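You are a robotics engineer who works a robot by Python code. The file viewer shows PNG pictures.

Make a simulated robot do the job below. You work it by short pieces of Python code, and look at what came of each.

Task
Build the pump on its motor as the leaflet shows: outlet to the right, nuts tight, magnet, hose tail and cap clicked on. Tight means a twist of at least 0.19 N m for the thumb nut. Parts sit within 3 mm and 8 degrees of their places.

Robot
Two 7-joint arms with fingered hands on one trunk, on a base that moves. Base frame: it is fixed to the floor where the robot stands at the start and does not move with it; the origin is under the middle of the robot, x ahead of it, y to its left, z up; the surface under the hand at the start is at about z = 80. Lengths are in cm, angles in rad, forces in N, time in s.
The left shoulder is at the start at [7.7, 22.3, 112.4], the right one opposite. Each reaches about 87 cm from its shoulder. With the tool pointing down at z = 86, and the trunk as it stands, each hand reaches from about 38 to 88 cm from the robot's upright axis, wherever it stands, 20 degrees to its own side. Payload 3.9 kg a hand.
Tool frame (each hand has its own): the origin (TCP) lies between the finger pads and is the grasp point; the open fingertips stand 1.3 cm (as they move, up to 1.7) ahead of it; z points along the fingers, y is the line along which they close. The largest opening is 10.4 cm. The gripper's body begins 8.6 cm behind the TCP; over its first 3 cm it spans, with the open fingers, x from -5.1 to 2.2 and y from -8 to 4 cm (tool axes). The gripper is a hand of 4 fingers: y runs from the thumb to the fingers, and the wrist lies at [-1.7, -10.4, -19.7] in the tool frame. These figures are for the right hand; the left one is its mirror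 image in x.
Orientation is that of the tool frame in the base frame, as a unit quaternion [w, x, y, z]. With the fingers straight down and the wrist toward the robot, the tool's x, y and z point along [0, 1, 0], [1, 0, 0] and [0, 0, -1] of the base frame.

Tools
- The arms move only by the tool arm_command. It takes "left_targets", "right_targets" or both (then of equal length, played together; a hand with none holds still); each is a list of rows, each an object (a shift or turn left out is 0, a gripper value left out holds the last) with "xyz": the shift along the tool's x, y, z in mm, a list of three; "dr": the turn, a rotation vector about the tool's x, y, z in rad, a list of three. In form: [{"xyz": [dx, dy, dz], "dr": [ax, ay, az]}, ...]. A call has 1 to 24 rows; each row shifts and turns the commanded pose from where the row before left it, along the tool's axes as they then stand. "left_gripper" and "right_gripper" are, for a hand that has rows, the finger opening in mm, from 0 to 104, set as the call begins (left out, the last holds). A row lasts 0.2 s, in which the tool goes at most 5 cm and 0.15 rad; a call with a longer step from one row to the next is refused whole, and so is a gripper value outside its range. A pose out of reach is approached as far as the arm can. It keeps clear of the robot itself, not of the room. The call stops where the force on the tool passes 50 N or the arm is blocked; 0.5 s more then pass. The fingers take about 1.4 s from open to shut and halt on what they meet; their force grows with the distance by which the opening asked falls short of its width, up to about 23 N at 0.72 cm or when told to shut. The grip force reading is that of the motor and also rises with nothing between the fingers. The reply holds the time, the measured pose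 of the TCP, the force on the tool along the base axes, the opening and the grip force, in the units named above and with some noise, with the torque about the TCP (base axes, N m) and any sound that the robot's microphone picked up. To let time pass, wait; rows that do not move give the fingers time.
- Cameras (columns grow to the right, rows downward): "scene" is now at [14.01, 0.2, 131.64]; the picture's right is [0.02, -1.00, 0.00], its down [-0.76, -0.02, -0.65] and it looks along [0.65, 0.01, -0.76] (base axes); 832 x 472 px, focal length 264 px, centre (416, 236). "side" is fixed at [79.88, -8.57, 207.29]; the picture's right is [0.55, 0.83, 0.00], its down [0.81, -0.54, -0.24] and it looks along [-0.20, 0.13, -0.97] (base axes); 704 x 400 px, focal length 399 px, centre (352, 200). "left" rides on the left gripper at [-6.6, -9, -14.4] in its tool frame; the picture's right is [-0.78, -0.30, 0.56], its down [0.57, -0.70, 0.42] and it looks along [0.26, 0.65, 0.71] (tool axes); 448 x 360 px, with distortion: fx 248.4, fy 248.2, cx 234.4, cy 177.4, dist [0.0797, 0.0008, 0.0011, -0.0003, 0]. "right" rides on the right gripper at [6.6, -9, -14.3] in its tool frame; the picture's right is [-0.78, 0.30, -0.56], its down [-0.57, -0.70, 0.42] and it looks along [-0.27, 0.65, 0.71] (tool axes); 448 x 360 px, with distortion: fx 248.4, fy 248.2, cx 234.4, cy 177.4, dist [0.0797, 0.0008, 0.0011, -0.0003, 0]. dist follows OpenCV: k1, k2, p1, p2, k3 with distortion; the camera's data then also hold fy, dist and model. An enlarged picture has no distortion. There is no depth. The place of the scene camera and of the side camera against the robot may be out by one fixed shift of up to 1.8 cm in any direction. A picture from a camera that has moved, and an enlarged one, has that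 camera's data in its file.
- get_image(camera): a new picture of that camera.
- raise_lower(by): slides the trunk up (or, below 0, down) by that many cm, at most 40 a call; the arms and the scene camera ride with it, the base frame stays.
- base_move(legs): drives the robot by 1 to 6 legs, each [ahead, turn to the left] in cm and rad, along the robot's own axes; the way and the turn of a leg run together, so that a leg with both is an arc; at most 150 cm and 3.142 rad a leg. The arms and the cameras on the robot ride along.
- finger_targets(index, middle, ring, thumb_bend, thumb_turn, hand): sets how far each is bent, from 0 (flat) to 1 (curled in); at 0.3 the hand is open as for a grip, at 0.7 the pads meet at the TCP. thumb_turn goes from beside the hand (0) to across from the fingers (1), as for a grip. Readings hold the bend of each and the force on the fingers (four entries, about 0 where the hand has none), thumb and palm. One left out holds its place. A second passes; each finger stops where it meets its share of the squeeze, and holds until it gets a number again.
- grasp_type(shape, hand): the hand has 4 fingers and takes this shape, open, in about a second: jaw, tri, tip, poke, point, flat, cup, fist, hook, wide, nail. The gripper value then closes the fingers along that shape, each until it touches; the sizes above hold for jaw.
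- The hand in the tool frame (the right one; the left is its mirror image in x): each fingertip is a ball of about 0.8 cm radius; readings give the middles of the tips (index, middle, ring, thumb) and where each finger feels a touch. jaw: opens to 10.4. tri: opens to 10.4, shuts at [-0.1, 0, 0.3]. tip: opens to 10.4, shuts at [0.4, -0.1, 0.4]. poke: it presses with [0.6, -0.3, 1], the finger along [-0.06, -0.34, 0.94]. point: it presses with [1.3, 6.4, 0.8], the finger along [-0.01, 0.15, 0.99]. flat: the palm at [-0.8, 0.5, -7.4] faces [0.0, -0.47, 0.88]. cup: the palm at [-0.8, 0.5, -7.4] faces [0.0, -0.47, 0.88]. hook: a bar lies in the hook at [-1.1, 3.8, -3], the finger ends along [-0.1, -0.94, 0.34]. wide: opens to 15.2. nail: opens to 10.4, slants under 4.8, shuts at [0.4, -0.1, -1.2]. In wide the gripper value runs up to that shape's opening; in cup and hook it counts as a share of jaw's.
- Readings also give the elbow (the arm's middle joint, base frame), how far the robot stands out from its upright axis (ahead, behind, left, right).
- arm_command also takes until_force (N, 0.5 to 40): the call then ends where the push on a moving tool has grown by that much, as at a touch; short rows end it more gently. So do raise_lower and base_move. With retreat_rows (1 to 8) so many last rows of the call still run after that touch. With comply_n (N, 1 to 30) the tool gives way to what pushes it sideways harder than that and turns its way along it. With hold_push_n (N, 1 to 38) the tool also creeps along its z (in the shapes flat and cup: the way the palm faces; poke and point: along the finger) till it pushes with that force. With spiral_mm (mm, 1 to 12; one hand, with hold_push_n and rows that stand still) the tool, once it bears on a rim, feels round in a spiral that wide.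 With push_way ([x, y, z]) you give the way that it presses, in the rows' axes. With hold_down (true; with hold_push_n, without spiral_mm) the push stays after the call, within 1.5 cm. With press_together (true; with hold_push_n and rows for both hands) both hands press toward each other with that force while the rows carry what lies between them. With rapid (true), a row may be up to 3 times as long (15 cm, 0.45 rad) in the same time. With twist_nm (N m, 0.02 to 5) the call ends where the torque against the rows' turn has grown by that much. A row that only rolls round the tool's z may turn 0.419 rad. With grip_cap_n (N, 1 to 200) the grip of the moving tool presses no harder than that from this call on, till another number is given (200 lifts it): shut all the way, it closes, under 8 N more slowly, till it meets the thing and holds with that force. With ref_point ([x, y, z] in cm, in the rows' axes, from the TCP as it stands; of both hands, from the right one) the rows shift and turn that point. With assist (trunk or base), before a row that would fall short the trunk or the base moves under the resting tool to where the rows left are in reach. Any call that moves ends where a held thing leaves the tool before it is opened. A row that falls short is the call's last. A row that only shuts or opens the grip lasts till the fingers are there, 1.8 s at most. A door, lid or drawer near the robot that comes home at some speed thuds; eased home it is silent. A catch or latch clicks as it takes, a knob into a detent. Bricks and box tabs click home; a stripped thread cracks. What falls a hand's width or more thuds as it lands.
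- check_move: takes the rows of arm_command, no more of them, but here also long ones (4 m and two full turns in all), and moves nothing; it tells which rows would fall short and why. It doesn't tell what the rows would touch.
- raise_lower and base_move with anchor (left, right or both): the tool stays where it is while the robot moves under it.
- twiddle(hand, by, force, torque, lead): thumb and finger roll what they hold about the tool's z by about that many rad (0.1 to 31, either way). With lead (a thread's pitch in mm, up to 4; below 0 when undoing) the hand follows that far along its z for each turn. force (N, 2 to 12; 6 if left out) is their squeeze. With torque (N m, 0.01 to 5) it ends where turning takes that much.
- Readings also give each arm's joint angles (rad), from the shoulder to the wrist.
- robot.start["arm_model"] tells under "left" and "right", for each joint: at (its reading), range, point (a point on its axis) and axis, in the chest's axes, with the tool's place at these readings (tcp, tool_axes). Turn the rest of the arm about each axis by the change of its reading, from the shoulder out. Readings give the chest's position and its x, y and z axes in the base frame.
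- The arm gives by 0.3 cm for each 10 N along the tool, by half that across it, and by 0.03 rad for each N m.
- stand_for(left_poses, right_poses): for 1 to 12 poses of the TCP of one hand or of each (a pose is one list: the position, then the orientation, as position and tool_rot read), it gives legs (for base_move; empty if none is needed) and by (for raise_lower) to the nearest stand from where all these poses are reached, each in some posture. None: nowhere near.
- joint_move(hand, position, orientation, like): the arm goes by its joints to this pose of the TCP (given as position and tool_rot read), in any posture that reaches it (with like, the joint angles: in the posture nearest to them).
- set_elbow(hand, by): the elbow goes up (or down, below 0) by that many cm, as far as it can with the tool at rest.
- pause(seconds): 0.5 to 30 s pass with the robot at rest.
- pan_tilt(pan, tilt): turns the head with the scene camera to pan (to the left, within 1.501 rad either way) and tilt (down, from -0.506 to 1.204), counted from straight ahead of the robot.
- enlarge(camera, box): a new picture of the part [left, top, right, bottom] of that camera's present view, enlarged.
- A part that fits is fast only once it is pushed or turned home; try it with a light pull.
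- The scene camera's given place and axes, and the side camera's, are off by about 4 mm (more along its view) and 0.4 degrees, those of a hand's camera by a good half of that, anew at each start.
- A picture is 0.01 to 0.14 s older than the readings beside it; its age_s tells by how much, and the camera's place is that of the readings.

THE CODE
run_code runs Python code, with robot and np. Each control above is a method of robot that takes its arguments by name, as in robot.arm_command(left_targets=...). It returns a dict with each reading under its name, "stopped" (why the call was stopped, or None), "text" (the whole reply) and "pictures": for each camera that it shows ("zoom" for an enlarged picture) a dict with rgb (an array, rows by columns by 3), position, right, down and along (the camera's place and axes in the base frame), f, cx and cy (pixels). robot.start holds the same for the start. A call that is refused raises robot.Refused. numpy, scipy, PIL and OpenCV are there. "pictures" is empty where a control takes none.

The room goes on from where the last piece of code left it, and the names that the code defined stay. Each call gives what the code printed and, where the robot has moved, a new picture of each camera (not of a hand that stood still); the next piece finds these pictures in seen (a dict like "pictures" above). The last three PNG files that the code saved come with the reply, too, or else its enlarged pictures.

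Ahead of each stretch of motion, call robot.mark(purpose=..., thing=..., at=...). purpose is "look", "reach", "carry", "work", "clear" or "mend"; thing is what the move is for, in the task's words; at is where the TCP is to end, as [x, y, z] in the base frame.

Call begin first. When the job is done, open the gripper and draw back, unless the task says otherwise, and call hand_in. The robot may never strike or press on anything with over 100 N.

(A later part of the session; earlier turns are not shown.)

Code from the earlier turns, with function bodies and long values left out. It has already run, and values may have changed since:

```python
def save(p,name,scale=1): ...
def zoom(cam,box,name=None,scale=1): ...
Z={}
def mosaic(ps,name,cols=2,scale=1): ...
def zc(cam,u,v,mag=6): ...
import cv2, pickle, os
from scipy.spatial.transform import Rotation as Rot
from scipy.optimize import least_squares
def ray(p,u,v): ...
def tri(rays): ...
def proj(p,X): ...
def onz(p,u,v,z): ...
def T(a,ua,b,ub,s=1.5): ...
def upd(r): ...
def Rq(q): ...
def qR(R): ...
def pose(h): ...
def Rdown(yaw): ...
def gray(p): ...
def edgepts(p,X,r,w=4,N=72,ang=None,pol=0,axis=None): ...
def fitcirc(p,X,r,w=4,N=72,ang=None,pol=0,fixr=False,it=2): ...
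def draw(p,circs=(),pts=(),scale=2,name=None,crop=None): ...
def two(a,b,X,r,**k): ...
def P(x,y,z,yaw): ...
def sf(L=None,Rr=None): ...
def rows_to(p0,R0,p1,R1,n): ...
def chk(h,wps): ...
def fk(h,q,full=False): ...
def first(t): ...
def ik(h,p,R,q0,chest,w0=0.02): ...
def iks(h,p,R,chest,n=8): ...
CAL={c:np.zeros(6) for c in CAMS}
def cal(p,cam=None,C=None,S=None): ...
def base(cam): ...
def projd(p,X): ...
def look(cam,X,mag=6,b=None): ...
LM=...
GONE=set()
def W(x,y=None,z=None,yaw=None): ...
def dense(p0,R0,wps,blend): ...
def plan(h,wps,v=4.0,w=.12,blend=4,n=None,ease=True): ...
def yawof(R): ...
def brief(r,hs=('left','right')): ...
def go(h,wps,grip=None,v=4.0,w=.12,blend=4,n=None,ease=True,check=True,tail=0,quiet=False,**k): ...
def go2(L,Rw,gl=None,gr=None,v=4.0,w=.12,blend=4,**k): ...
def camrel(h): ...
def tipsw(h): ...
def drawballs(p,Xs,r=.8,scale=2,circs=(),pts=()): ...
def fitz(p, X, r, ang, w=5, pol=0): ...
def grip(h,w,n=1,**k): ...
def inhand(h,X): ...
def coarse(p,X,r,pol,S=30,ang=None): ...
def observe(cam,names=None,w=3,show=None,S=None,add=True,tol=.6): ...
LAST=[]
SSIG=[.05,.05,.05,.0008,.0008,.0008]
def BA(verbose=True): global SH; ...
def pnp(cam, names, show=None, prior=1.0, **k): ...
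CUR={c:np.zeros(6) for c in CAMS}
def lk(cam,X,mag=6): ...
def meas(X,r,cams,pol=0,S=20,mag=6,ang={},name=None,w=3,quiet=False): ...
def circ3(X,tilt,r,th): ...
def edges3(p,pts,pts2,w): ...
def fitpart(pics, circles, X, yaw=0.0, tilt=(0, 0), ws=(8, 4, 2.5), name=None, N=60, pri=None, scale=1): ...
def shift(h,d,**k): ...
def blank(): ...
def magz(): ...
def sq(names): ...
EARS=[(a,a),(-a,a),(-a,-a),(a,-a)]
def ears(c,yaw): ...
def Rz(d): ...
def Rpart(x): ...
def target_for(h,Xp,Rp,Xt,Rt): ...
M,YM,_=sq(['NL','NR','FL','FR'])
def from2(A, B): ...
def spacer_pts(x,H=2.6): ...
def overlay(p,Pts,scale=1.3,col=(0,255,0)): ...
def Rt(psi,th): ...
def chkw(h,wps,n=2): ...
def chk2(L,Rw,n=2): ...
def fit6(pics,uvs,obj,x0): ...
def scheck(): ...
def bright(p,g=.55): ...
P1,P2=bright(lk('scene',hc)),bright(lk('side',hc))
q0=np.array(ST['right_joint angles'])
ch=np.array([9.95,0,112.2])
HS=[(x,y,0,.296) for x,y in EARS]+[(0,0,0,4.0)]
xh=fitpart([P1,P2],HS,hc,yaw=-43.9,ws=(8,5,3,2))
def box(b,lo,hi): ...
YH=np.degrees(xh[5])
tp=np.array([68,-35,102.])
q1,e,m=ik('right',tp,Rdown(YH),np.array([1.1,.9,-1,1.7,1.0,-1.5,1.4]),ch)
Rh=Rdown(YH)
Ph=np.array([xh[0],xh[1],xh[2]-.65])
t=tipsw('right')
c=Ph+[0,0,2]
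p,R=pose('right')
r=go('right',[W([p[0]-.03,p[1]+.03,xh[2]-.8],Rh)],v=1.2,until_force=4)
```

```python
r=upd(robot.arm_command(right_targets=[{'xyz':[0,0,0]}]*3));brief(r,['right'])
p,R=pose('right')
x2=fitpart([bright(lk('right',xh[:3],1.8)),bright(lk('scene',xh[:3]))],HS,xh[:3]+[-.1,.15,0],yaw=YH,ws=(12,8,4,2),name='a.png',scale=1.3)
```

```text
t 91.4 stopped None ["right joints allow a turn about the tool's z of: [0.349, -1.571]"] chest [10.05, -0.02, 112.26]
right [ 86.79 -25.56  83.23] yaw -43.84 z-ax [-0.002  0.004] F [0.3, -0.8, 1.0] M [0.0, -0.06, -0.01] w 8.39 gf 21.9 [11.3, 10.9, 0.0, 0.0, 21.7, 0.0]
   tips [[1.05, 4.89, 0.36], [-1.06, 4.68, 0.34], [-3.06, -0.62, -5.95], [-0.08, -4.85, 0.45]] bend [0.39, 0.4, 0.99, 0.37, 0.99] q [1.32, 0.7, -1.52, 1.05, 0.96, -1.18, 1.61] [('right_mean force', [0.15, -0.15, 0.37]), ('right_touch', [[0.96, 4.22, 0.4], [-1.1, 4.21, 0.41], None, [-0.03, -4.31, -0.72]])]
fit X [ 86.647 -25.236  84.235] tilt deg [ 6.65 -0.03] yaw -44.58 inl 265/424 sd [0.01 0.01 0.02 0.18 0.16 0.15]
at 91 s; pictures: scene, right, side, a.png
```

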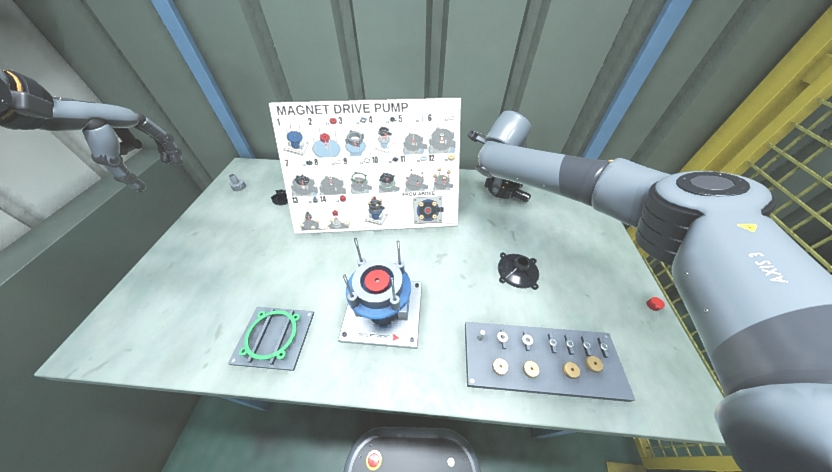

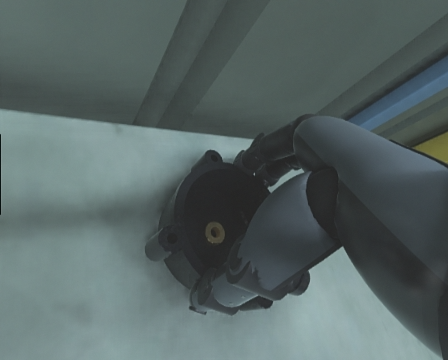

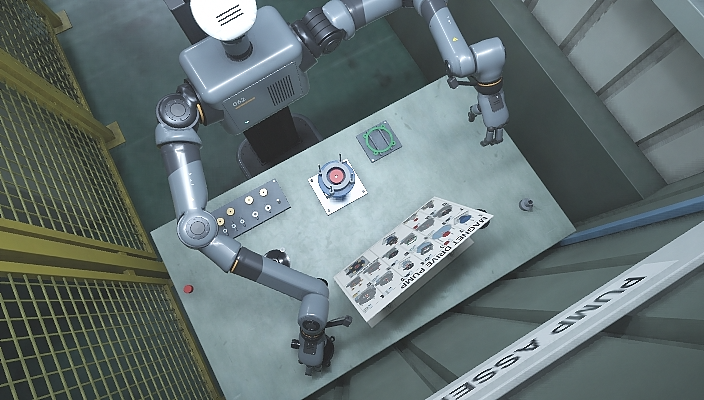

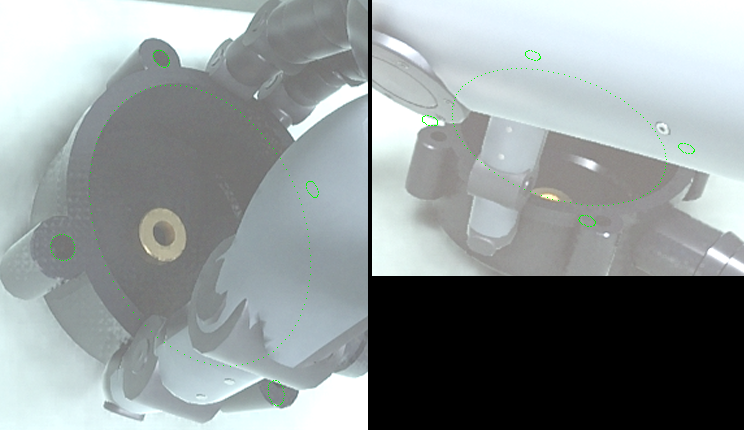

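```python
def hcam(h,Xt,mag):
    # enlarged hand picture with the camera placed in the TOOL frame (fixed mount)
    p,R=pose(h); q=look(h,p+R@np.array(Xt),mag); 
    Rn=Rot.from_rotvec(MOUNT[h][1]).as_matrix(); q=dict(q); C=CAL[h]
    q['position']=MOUNT[h][0]+Rn@C[:3]; q['right'],q['down'],q['along']=(Rn@Rot.from_rotvec(C[3:]).as_matrix()).T
    # flip to z up so that the fitting tools apply: (x,y,z)->(-x,y,-z)
    for k in('position','right','down','along'): q[k]=q[k]*np.array([-1,1,-1])
    return q
MOUNT={'left':(np.array([-6.65,-9.02,-14.38]),np.array([-.628,-.821,-2.441])),'right':(np.array([6.55,-9.04,-14.42]),np.array([-.628,.821,2.441]))}
BA()
q=bright(hcam('right',[0,0,0],1.8)); xa=fitpart([q],HS,[0,0,.7],yaw=0,ws=(20,12,8,4,2))
robot.mark(purpose='carry',thing='housing',at=[M[0],M[1],95.8])
p,R=pose('right')
go('right',[W(p+[-.5,-.5,4],R)],v=1.2)
q=bright(hcam('right',[0,0,0],1.8)); xa=fitpart([q],HS,xa[:3],yaw=np.degrees(xa[5]),tilt=xa[3:5],ws=(12,8,4,2),name='a.png',scale=1.3)
```

```text
scene [ 0.036 -0.051  0.084] [ 0.072  0.199 -0.042] rms px 0.03 55
side [-0.12   0.063  0.069] [-0.096  0.012 -0.082] rms px 0.03 27
left [-0.134 -0.096 -0.373] [ 0.119 -0.028  0.003] rms px 0.07 49
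right [ 0.065  0.205 -0.019] [ 0.114  0.193 -0.199] rms px 0.05 6
SH [ 0.308 -1.016 -0.249] shaft [47.85   6.059 91.872] [0.036 0.036 0.154]
worst [('NR', 'left', 18, 0.3), ('NR', 'left', 12, 0.3), ('mag', 'left', 7, 0.2), ('gFL', 'left', 4, 0.2), ('sp2', 'left', 7, 0.2)]
stops {16: ([0.03, -0.03, 0.04], [0.2, 0.2, -0.0]), 18: ([-0.11, -0.13, 0.0], [0.2, 0.5, 0.5]), 19: ([-0.06, 0.01, -0.02], [-0.1, -0.3, 0.1]), 24: ([-0.03, -0.01, -0.01], [0.1, -0.2, 0.0])}
fit X [-0.768 -0.454  1.576] tilt deg [6.19 8.22] yaw 1.54 inl 101/191 sd [0.02 0.03 0.04 0.33 0.29 0.16]
t 92.9 stopped None ["right joints allow a turn about the tool's z of: [0.524, -1.571]"] chest [10.06, -0.02, 112.26]
right [ 86.24 -26.19  87.09] yaw -43.84 z-ax [-0.002  0.004] F [-0.1, 1.0, -0.5] M [0.0, -0.01, 0.0] w 8.41 gf 23.0 [11.1, 11.1, 0.0, 0.1, 21.5, 0.0]
   tips [[1.05, 4.74, 0.44], [-1.06, 4.68, 0.34], [-2.97, -0.53, -6.5], [-0.08, -4.85, 0.45]] bend [0.39, 0.4, 1.0, 0.37, 0.99] q [1.35, 0.78, -1.47, 1.15, 0.97, -1.25, 1.59] [('right_touch', [[0.99, 4.34, 0.37], [-0.95, 4.26, 0.39], None, [0.1, -4.29, -1.0]])]
fit X [-0.872 -0.485  1.718] tilt deg [6.76 9.8 ] yaw 2.50 inl 110/189 sd [0.02 0.02 0.04 0.3  0.28 0.16]
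at 93 s; pictures: scene, right, side, a.png
```

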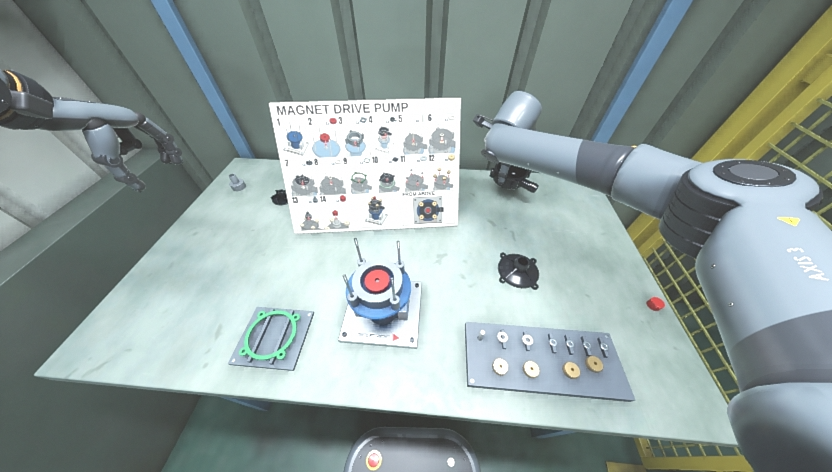

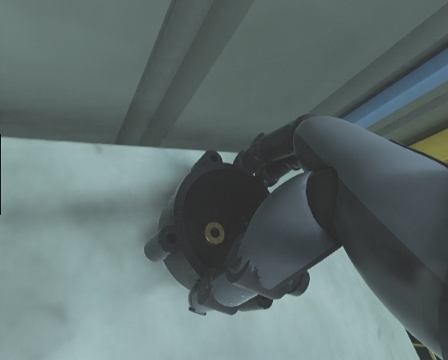

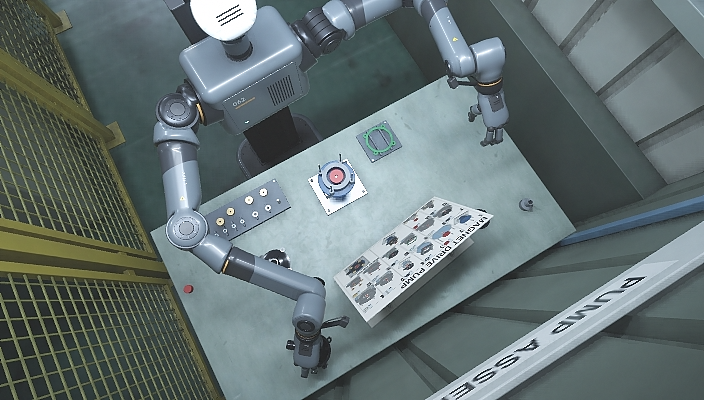

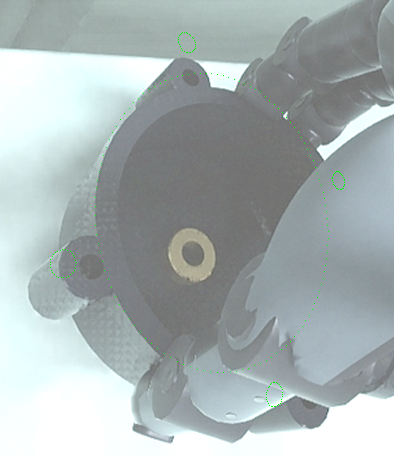

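```python
M,YM,_=sq(['NL','NR','FL','FR']);print(M,YM)
p,R=pose('right'); Rm=Rdown(YM)
robot.mark(purpose='carry',thing='housing',at=[M[0],M[1],96])
go('right',[W(80,-28,99,-40),W(58,-10,106.5,-18),W([M[0],M[1],106],Rm),W([M[0],M[1],103.2],Rm)],v=3.5,blend=[8,10,2.5])
pnp('right',['NL','FL','NR','gFL','gFR','gNL','gNR'],show='b.png',prior=2)
p,R=pose('right');c=p+[0,0,.8]
mosaic([bright(look('scene',c,5)),bright(look('side',c,6)),bright(lk('right',c,1.6))],'a.png',2)
```

```text
[47.838  6.063 98.937] -3.614067708270552
t 97.3 stopped None ["right joints allow a turn about the tool's z of: [1.745, -4.887]"] chest [10.01, -0.04, 112.36]
right [ 47.79   6.05 103.09] yaw -3.57 z-ax [-0.003 -0.006] F [1.3, -0.4, -0.7] M [0.03, -0.01, -0.01] w 8.41 gf 23.8 [10.5, 11.3, 0.0, 0.0, 21.1, 0.1]
   tips [[1.05, 4.74, 0.44], [-1.06, 4.68, 0.34], [-2.97, -0.53, -6.5], [-0.08, -4.85, 0.45]] bend [0.39, 0.4, 1.0, 0.37, 1.0] q [1.77, 0.75, -1.25, 2.43, 1.32, -1.76, 2.09] [('right_touch', [[1.0, 4.34, 0.27], [-1.02, 4.18, 0.39], None, [0.0, -4.34, -0.85]])]
pnp 1 ['NL'] d [-0.039 -0.001 -0.013] [-0.  -0.2  0.1] res px 0.0
at 97 s; pictures: scene, right, side, b.png, a.png
```

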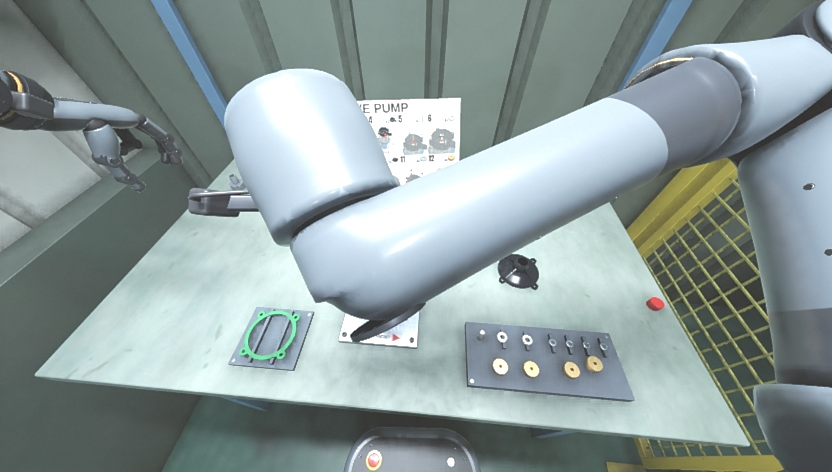

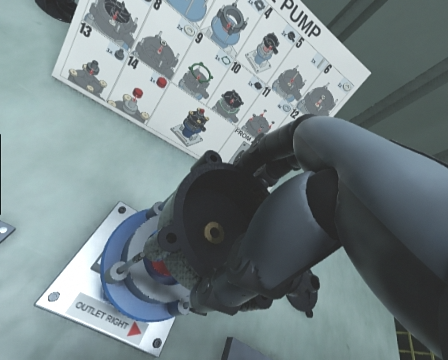

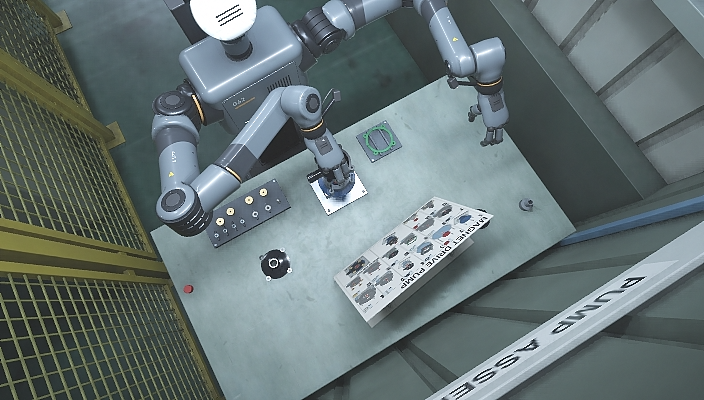

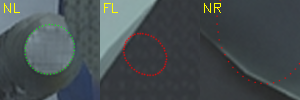

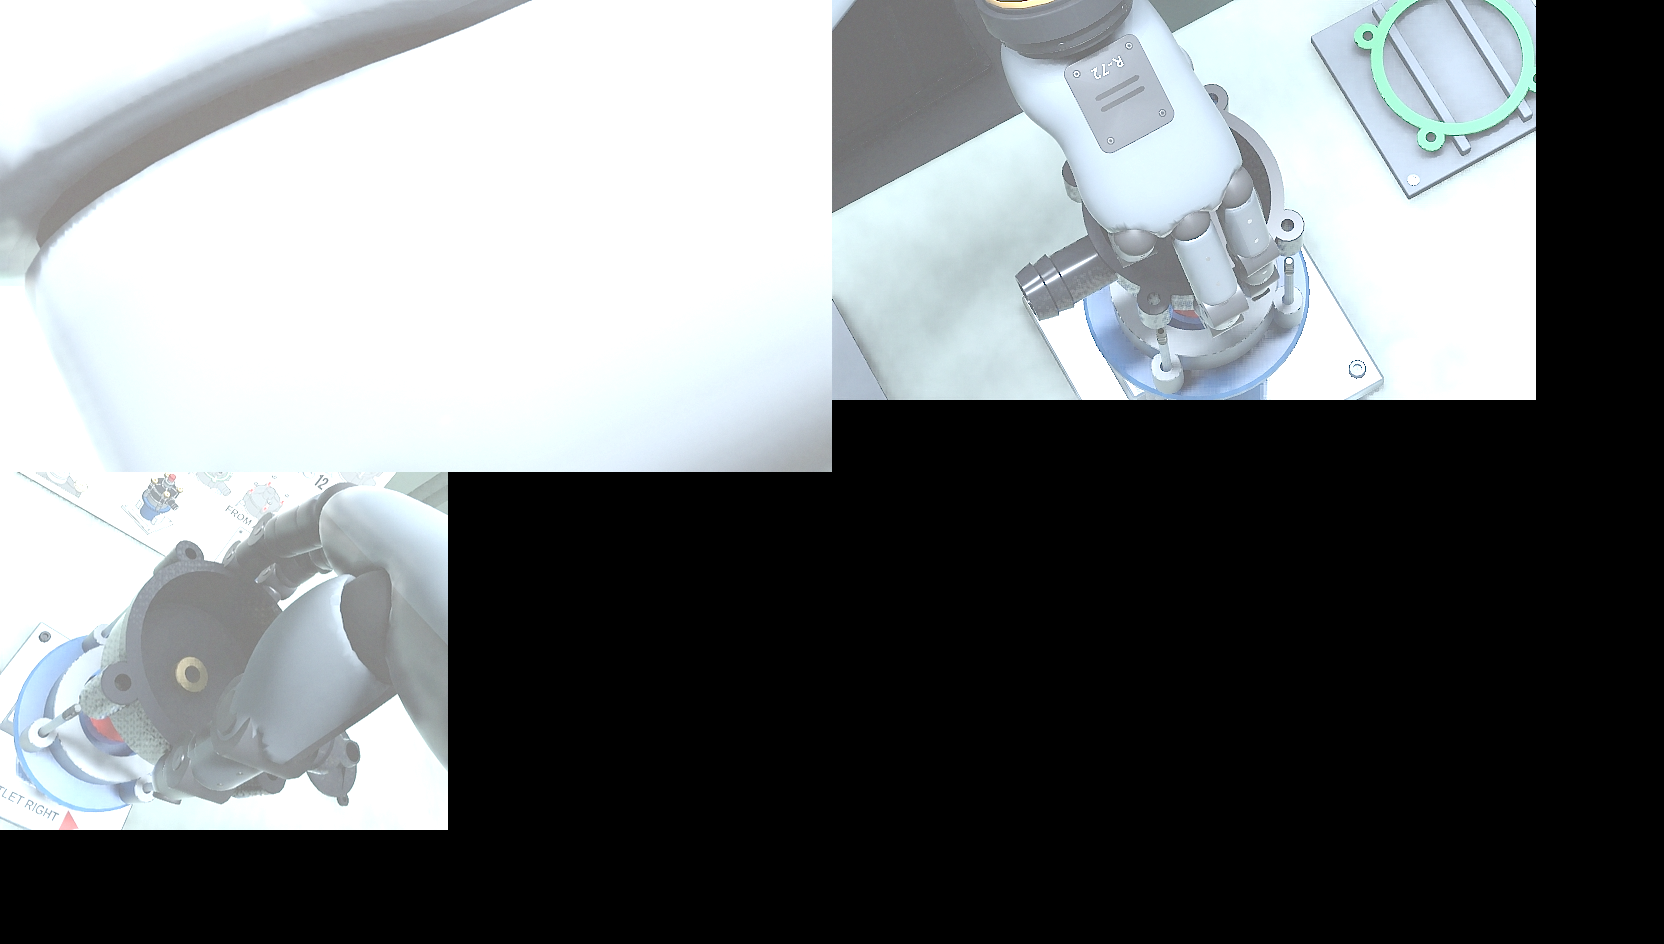

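```python
Zs,Zi=cal(Z['sc_motor'],'scene'),cal(Z['si_motor'],'side')
SCR={}
for n,ua,ub in [('bNL',(399,594),(590,145)),('bNR',(768,622),(298,303)),('bFR',(795,355),(446,560))]:
    SCR[n]=tri([ray(Zs,ua[0]/1.5,ua[1]/1.5),ray(Zi,ub[0]/1.5,ub[1]/1.5)])[0]
SCR['bFL']=SCR['bNL']+SCR['bFR']-SCR['bNR'];print(SCR)
def crop(p,X,m,sc):
    c=proj(p,X)[0]; im=cv2.resize(p['rgb'],None,fx=sc,fy=sc,interpolation=cv2.INTER_CUBIC); return cv2.getRectSubPix(im,(int(2*m*sc),int(2*m*sc)),(float(c[0]*sc),float(c[1]*sc)))
mosaic([crop(lk('right',SCR[n]),SCR[n],30,4) for n in('bNL','bFL','bNR')]+[crop(look('side',SCR[n]),SCR[n],15,8) for n in('bFL','bFR')]+[crop(Zs,SCR['bNL'],15,8)],'a.png',6)
P1,P2=cal(P1),cal(P2); xh2=fitpart([P1,P2],HS,xh[:3]+[0,0,.2],yaw=YH,ws=(5,3,2))
for z in(80.6,81,81.4): print(fitz(P1,[xh2[0],xh2[1],z],.85,(-80,50),w=5))
```

```text
{'bNL': array([42.462, 12.789, 81.753]), 'bNR': array([41.643,  0.025, 81.745]), 'bFR': array([53.2  , -0.706, 81.758]), 'bFL': array([54.019, 12.058, 81.766])}
fit X [ 86.764 -25.631  84.118] tilt deg [-0.02  0.07] yaw -43.69 inl 479/496 sd [0.01 0.01 0.01 0.11 0.1  0.09]
(np.float64(80.562), np.float64(0.088))
(np.float64(81.131), np.float64(0.014))
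(np.float64(81.131), np.float64(0.014))
at 97 s; pictures: a.png
```

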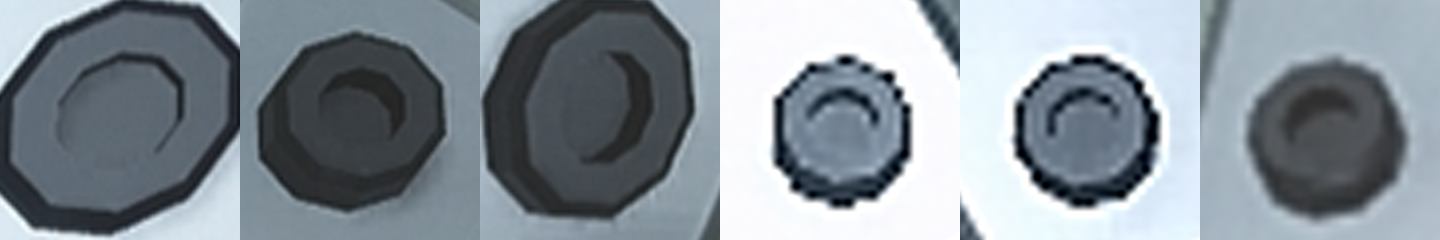

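```python
def screwobs(cam,names,show=None):
    ob=[];tiles=[]
    for n in names:
        X=SCR[n]; b=base(cam); uv,z=projd(b,X)
        if not(10<uv[0,0]<438 and 10<uv[0,1]<350): continue
        p=lk(cam,X); rp=.39*p['f']/z[0]
        # the top face is lighter than the flank: use the flank/top edge and the far outline alike
        X1=coarse(p,X,.385,0,7); F=fitcirc(p,X1,.385,w=2.5,fixr=True,it=2,N=60)
        if F is None: continue
        im=draw(p,[(F['X'],.385,(0,255,0))],scale=4);c=F['uv'];tiles.append(cv2.getRectSubPix(im,(260,260),(float(c[0]*4),float(c[1]*4))))
        if F['n']>38: ob.append((p,X,F['uv'],.8))
    if show and tiles: mosaic(tiles,show,len(tiles))
    return ob
def pnp2(cam,names,screws=(),show=None,prior=2.0):
    LAST.clear(); observe(cam,names,add=False); ob=[(o['p'],LM[o['n']][0],o['uv'],.3) for o in LAST]; nm=[o['n'] for o in LAST]
    def solve(ob):
        def f(d):
            e=[(proj(cal(p,cam,CAL[cam]+d),X)[0]-uv)/s for p,X,uv,s in ob]
            return np.r_[np.ravel(e),d/np.array(SSIG)/np.array([prior]*3+[1.3]*3)]
        return least_squares(f,np.zeros(6),loss='soft_l1',f_scale=2)
    s=solve(ob); CUR[cam]=s.x
    if screws:
        so=screwobs(cam,screws,show); ob+=so; s=solve(ob); CUR[cam]=s.x; nm+=['scr']*len(so)
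    print('pnp',nm,'d',s.x[:3].round(3),(s.x[3:]*1e3).round(1),'res sig',(np.abs(s.fun[:-6]).max()).round(2) if ob else None)
pnp2('right',['NL'],['bNL','bFL','bNR'],show='b.png')
HS2=HS+[(0,0,-3.0,.85),(0,0,-3.0,.422)]
p,R=pose('right');c=p+[0,0,.8]
Pa,Pb=bright(lk('right',c+[0,2,0],2)),bright(lk('side',c))
x1=fitpart([Pb],HS,c,yaw=YM,ws=(12,8,4,2),pri=[1,1,.01,.003,.003,.3])
x2=fitpart([Pa,Pb],HS2,x1[:3],yaw=np.degrees(x1[5]),ws=(10,6,4,2),name='a.png',scale=1.8)
print(x2[:3]-M)
```

```text
pnp ['NL'] d [-0.041 -0.001 -0.014] [-0.  -0.1  0. ] res sig 0.01
fit X [ 48.026   5.926 103.889] tilt deg [10.63 -3.71] yaw -2.47 inl 126/209 sd [0.01 0.01 0.02 0.6  0.44 0.16]
fit X [ 47.87    5.97  103.894] tilt deg [ 0.24 -0.09] yaw -2.79 inl 298/606 sd [0.01 0.01 0.01 0.17 0.16 0.11]
[ 0.032 -0.093  4.957]
at 97 s; pictures: b.png, a.png
```

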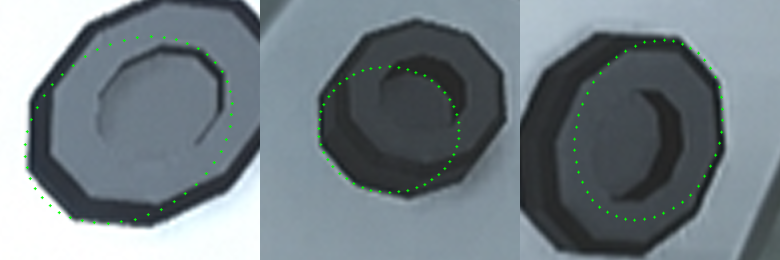

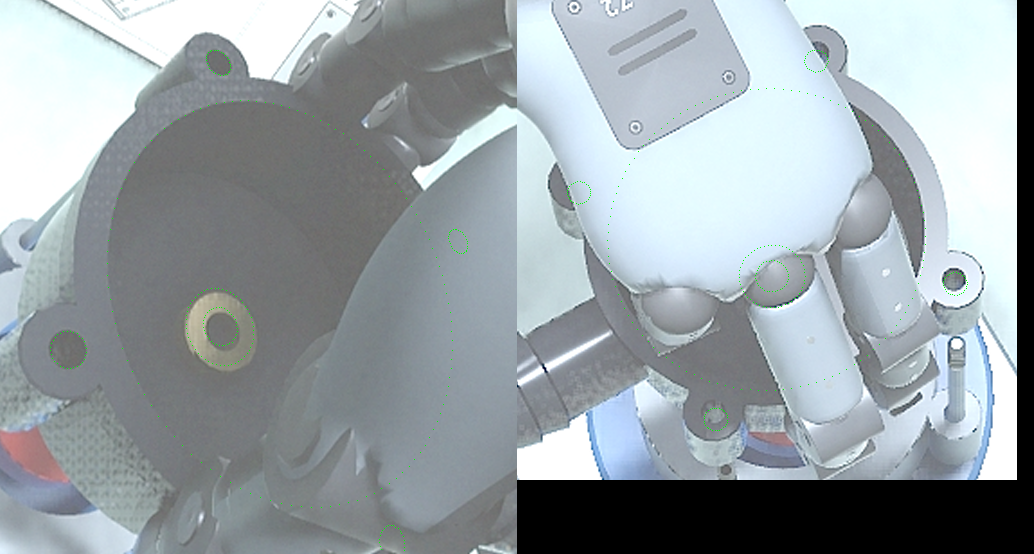

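```python
def screwobs(cam,names,show=None):
    ob=[];tiles=[]
    for n in names:
        X=SCR[n]; b=base(cam); uv,z=projd(b,X)
        if not(10<uv[0,0]<438 and 10<uv[0,1]<350): continue
        p=lk(cam,X)
        X1=coarse(p,X,.48,-1,7); F=fitcirc(p,X1,.48,w=2.5,pol=0,fixr=True,it=2,N=60)
        if F is None: continue
        im=draw(p,[(F['X'],.48,(0,255,0))],scale=4);c=F['uv'];tiles.append(cv2.getRectSubPix(im,(260,260),(float(c[0]*4),float(c[1]*4))));print(n,F['n'],F['X']-X)
        if F['n']>30: ob.append((p,X,F['uv'],.8))
    if show and tiles: mosaic(tiles,show,len(tiles))
    return ob
pnp2('right',['NL'],['bNL','bFL','bNR'],show='b.png')
def holeobs(cam,X,r,S=10,mag=6,pol=0,br=True,ang=None):
    p=lk(cam,X,mag); q=bright(p) if br else p
    X1=coarse(q,X,r,pol,S,ang); F=fitcirc(q,X1,r,w=2.5,pol=pol,it=3,N=48,fixr=True,ang=ang)
    c=F['uv'];m=max(16,1.7*r*p['f']/np.linalg.norm(X-p['position']));sc=3
    t=cv2.resize(cv2.getRectSubPix(draw(q,[(F['X'],r,(0,255,0))],scale=sc),(int(2*m*sc),int(2*m*sc)),(float(c[0]*sc),float(c[1]*sc))),(150,150),interpolation=cv2.INTER_AREA)
    return p,F['uv'],F['n'],t
def fitpts(items,x0,name=None,pri=(1,1,1,.2,.2,.3),S=10,br=True):
    # items: (cam, local point, radius, mag)
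    x0=np.array(x0,float);ob=[]
    for cam,L,r,mag in items:
        X=x0[:3]+Rpart(x0)@np.array(L,float); p,uv,n,t=holeobs(cam,X,r,S if cam in('scene','side') else int(S*2*mag/4),mag,br=br); ob.append((p,uv,np.array(L,float),n,t,cam))
    def f(x): return np.r_[np.concatenate([(proj(p,x[:3]+Rpart(x)@L)[0]-uv)/(.25 if c in('scene','side') else 1.0)*(n>=20) for p,uv,L,n,t,c in ob]),(x-x0)/np.array(pri)]
    s=least_squares(f,x0,loss='soft_l1',f_scale=2);x=s.x;cov=np.linalg.pinv(s.jac.T@s.jac)
    print('pts X',x[:3],'tilt',np.degrees(x[3:5]).round(2),'yaw %.2f'%np.degrees(x[5]),'n',[o[3] for o in ob],'res',np.linalg.norm(s.fun[:-6].reshape(-1,2),axis=1).round(1),'sd',(np.sqrt(np.diag(cov))*np.r_[1,1,1,57,57,57]).round(2))
    if name: mosaic([o[4] for o in ob],name,len(ob))
    return x
eFL,eNL,eNR,eFR=[(x,y,0) for x,y in EARS]
IT=[('right',eFL,.296,4),('right',eNL,.296,4),('right',(0,0,-3.0),.85,4),('side',eFL,.296,6),('side',eFR,.296,6),('side',eNL,.296,6)]
x2=fitpts(IT,x2,'a.png');print(x2[:3]-M)
```

```text
bNL 34 [0.033 0.045 0.   ]
bFL 23 [0.144 0.015 0.   ]
bNR 25 [ 0.078 -0.08   0.   ]
pnp ['NL', 'scr'] d [-0.056 -0.026 -0.004] [-0.9  0.2 -1.6] res sig 1.35
pts X [ 47.747   6.01  104.08 ] tilt [0.15 1.11] yaw -3.41 n [46, 28, 35, 48, 20, 26] res [ 1.5  1.5  1.7  1.8 40.8  1.9] sd [0.01 0.01 0.03 0.41 0.26 0.14]
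[-0.091 -0.053  5.143]
at 97 s; pictures: b.png, a.png
```

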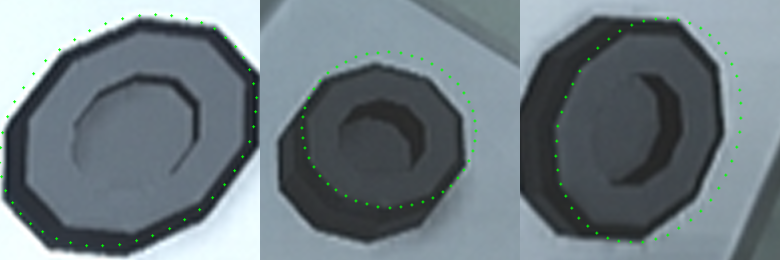

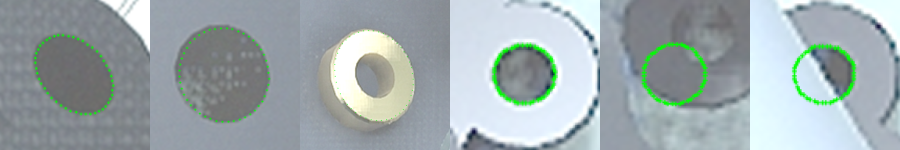

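```python
x3=x2.copy();x3[3:5]*=.6
tp,tR=target_for('right',x3[:3],Rpart(x3),[M[0],M[1],M[2]+2.7],Rz(YM))
p,R=pose('right')
r=go('right',[W([tp[0],tp[1],p[2]-.5],tR),W(tp,tR)],v=.5,w=.01,blend=.2,ease=False,until_force=4)
pnp2('right',['NL'])
x0=np.r_[M[0],M[1],M[2]+2.7,0,0,np.radians(YM)]
x2=fitpts(IT,x0,'a.png',S=6);print(x2[:3]-M)
c=np.array([M[0],M[1],100])
mosaic([overlay(bright(look('side',c,6)),np.array([LM[k][0] for k in('NL','NR','FL','FR')]),1.5,(255,0,0))[50:550,250:800],bright(lk('right',LM['NL'][0],3))['rgb']],'b.png',2)
```

```text
t 99.0 stopped None ["right joints allow a turn about the tool's z of: [1.571, -4.887]"] chest [10.01, -0.01, 112.36]
right [ 48.03   6.1  100.71] yaw -3.49 z-ax [ 0.011 -0.003] F [0.3, 1.0, -0.8] M [-0.01, -0.01, 0.04] w 8.39 gf 22.9 [10.7, 10.5, 0.0, 0.1, 20.4, 0.0]
   tips [[1.05, 4.74, 0.44], [-1.06, 4.68, 0.34], [-2.97, -0.53, -6.5], [0.01, -4.86, 0.42]] bend [0.39, 0.4, 1.0, 0.37, 0.99] q [1.74, 0.73, -1.32, 2.44, 1.23, -1.74, 2.12] [('right_touch', [[1.08, 4.24, 0.33], [-1.01, 4.26, 0.44], None, [0.16, -4.24, -0.86]])]
pnp [] d [0. 0. 0.] [0. 0. 0.] res sig None
pts X [ 47.916   6.221 101.695] tilt [-0.41  0.74] yaw -3.86 n [48, 42, 40, 48, 42, 31] res [1.8 1.5 0.1 0.2 0.6 2. ] sd [0.01 0.01 0.02 0.25 0.24 0.09]
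[0.078 0.158 2.758]
at 99 s; pictures: scene, right, side, a.png, b.png
```

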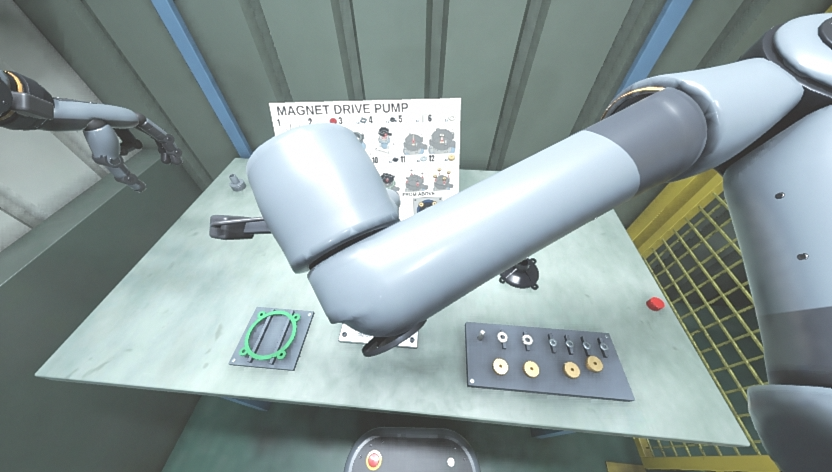

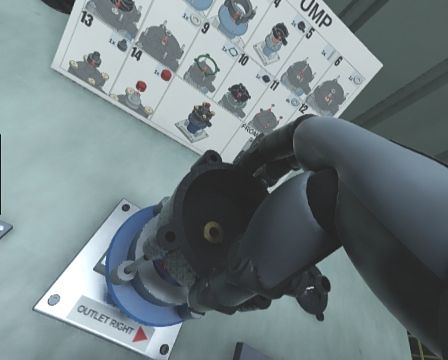

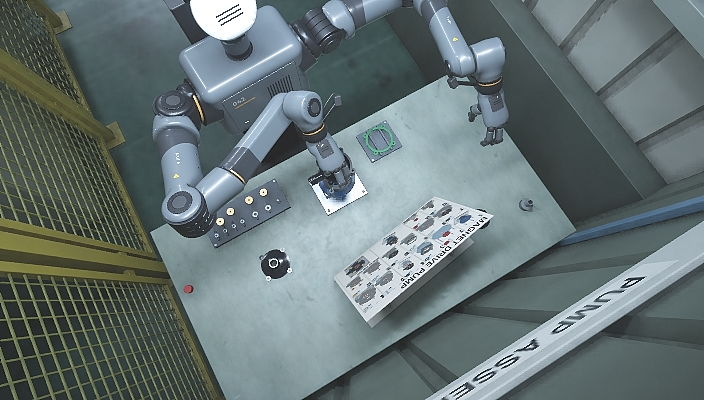

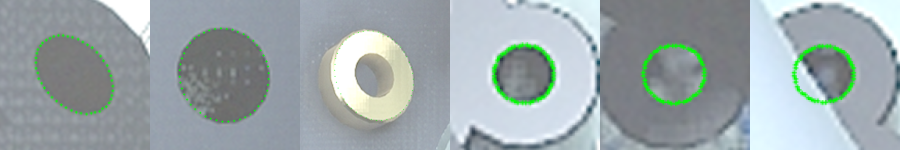

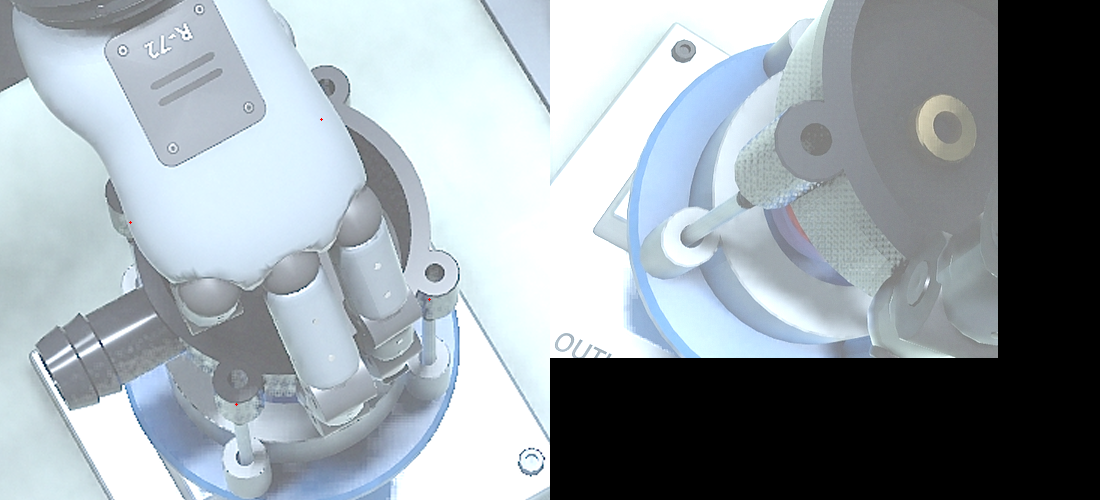

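```python
p,R=pose('right'); d=(M-x2[:3])*.85; d[2]=0
robot.mark(purpose='carry',thing='housing',at=(p+d+[0,0,-5]).tolist())
r=go('right',[W(p+d+[0,0,-.15],R),W(p+d+[0,0,-5.4],R)],v=.3,blend=.05,ease=False,until_force=6)
x0=x2.copy();x0[:3]+=pose('right')[0]-p
CUR['right']=np.zeros(6)
x2=fitpts(IT,x0,'a.png',S=6);print(x2[:3]-M)
```

```text
t 103.5 stopped stopped in row 19 (right hand): the force on the tool changed by as much as was asked; the commanded pose now lies on the row's line, as far along as the tool got ["right joints allow a turn about the tool's z of: [0.873, -4.887]", "stopped in row 19 (right hand): the force on the tool changed by as much as was asked; the commanded pose now lies on the row's line, as far along as the tool got"] chest [10.02, -0.0, 112.32]
right [47.97  5.99 95.65] yaw -3.56 z-ax [ 0.017 -0.003] F [-0.5, 0.8, 1.5] M [0.01, -0.1, -0.02] w 8.4 gf 22.7 [10.7, 10.8, 0.0, 0.1, 20.5, 0.0]
   tips [[1.05, 4.74, 0.44], [-1.06, 4.68, 0.34], [-2.97, -0.53, -6.5], [-0.07, -4.82, 0.42]] bend [0.39, 0.4, 1.0, 0.37, 0.99] q [1.69, 0.69, -1.46, 2.46, 1.07, -1.7, 2.18] [('right_touch', [[0.93, 4.18, 0.28], [-0.96, 4.23, 0.38], None, [0.16, -4.28, -0.9]])]
pts X [47.83   6.103 96.65 ] tilt [-0.23 -0.39] yaw -4.81 n [37, 34, 45, 38, 32, 26] res [ 5.6  2.1  3.   2.1 16.7  4.6] sd [0.01 0.01 0.03 0.54 0.35 0.16]
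[-0.008  0.04  -2.287]
at 104 s; pictures: scene, right, side, a.png
```

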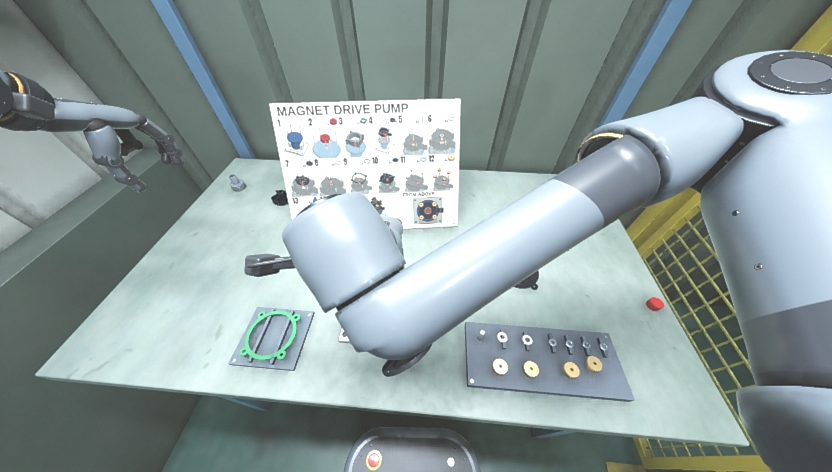

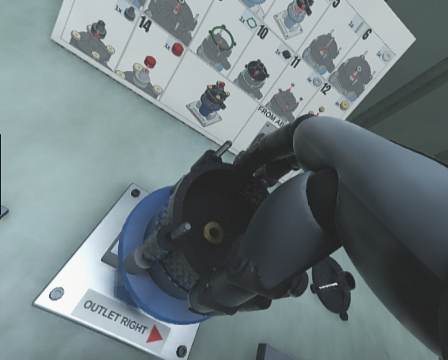

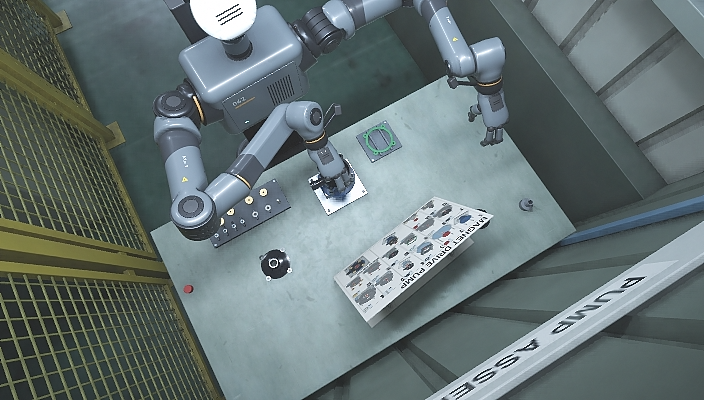

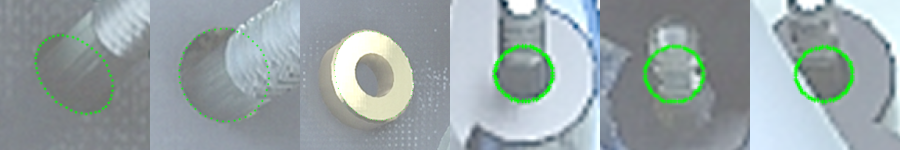

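```python
Zt,Zu=cal(Z['sc_tray'],'scene'),cal(Z['si_tray'],'side')
pin=tri([ray(Zt,161/1.5,182/1.5),ray(Zu,779/1.5,173/1.5)])[0];print(pin)
p,R=pose('right')
robot.mark(purpose='clear',thing='housing',at=(p+[0,0,6]).tolist())
grip('right',104)
YR=YM+90
robot.mark(purpose='reach',thing='shaft pin',at=[pin[0],pin[1],pin[2]-.2])
go('right',[W(p+[0,0,8],R),W(pin[0]+2,pin[1]+2,103,50),W(pin[0],pin[1],95,YR),W(pin[0],pin[1],89,YR)],blend=[2.5,6,3],v=3.5)
r=upd(robot.grasp_type(shape='tip',hand='right'));brief(r,['right'])
print(observe('scene',['NL','NR','FL','FR','w1','w2','n1','n2','gNR']))
c=np.array([M[0],M[1],96.65])
xH=fitpart([bright(lk('scene',c)),bright(lk('side',c))],HS2[4:],c,yaw=YM,ws=(6,4,2),name='a.png',scale=1.2);print(xH[:3]-M)
```

```text
[ 42.162 -12.585  84.592]
t 108.7 stopped None ["right joints allow a turn about the tool's z of: [0.873, -4.887]"] chest [10.02, 0.02, 112.33]
right [47.94  6.   95.6 ] yaw -3.73 z-ax [ 0.013 -0.002] F [-1.1, -0.7, -0.3] M [-0.03, -0.04, -0.06] w 9.57 gf 0.1 [0.0, 0.0, 1.0, 0.0, 0.0, 0.1]
   tips [[1.22, 5.77, 0.29], [-1.12, 6.05, 0.43], [-2.99, -0.65, -5.45], [0.02, -5.99, 0.13]] bend [0.31, 0.3, 0.95, 0.36, 0.98] q [1.69, 0.69, -1.46, 2.45, 1.07, -1.7, 2.18] [('right_mean force', [-0.76, 0.11, 0.44]), ('right_touch', [None, None, [-3.32, 3.26, -2.95], None])]
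NOT RUN: right hand would fall short: row 4, 5, 6, 7, 8, 9, 10, 11, 12, 13, 14, 15, 16 (row 4: joint 4, 6 at its end (1 is at the shoulder); short by 0.8 cm and 0.035 rad; another posture of the arm reaches the last pose; with assist the robot looks for a place from which the rows are in reach)
Traceback (most recent call last):
  File "code62", line 8, in <module>
    go('right',[W(p+[0,0,8],R),W(pin[0]+2,pin[1]+2,103,50),W(pin[0],pin[1],95,YR),W(pin[0],pin[1],89,YR)],blend=[2.5,6,3],v=3.5)
    ~~^^^^^^^^^^^^^^^^^^^^^^^^^^^^^^^^^^^^^^^^^^^^^^^^^^^^^^^^^^^^^^^^^^^^^^^^^^^^^^^^^^^^^^^^^^^^^^^^^^^^^^^^^^^^^^^^^^^^^^^^^^
  File "code16", line 49, in go
    if 'every row is in reach' not in t: print('NOT RUN:',first(t)); raise RuntimeError('reach')
                                                                     ^^^^^^^^^^^^^^^^^^^^^^^^^^^
RuntimeError: reach
at 109 s; pictures: scene, right, side
```

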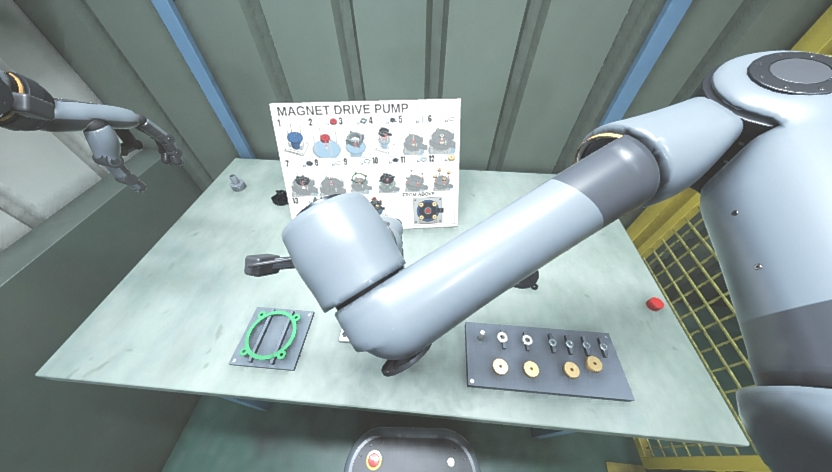

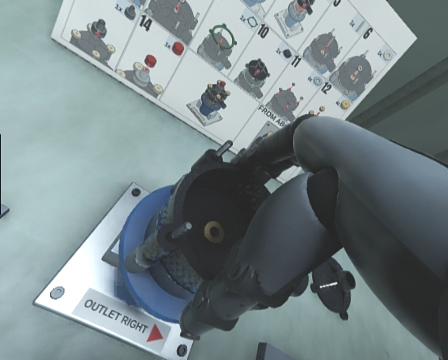

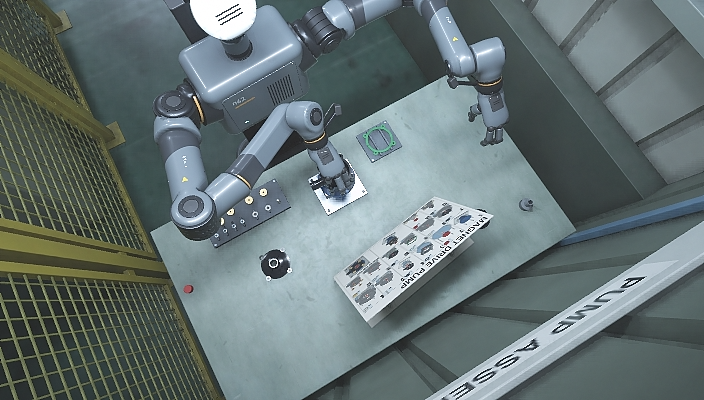

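```python
pl=base('left'); imp0=np.array([80.2,37.6,82.8])
a_=bright(look('left',imp0,5)); b_=bright(look('scene',imp0,6)); mosaic([a_,b_],'a.png',2)
YR=YM+90
for d in(0,5,7,10):
    print('back',d)
    D=np.array([d,0,0])
    print(' imp',chkw('left',[W(imp0+D+[-3,4,10],15),W(imp0+D,15)])[:110])
    p,R=pose('right')
    print(' tray',chkw('right',[W(p+D+[0,0,8],R),W(p+D+[0,-4,9],50),W(pin+D+[0,0,14],YR),W(pin+D,YR),W(LM['n1'][0]+D,YR),W(LM['n4'][0]+D,YR),W(LM['s4'][0]+D,YR),W(LM['s4'][0]+D+[0,10,20],YR),W(LM['NR'][0]+D+[0,0,3],YR),W(LM['FL'][0]+D,YR)])[:150])
```

```text
back 0
 imp every row is in reach
 tray right hand would fall short: row 5, 6, 7, 8, 9, 10, 11, 12, 13, 14, 15, 16, 17, 18 (row 5: joint 4, 6 at its end (1 is at the shoulder); short by 8.1 
back 5
 imp every row is in reach
 tray right hand would fall short: row 9, 10, 11 (row 9: joint 3, 4 at its end (1 is at the shoulder); short by 0.7 cm and 0.0 rad; another posture of the a
back 7
 imp every row is in reach
 tray right hand would fall short: row 10 (row 10: joint 3, 4 at its end (1 is at the shoulder); short by 1.2 cm and 0.0 rad; another posture of the arm rea
back 10
 imp every row is in reach
 tray every row is in reach
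at 112 s; pictures: scene, side, a.png
```

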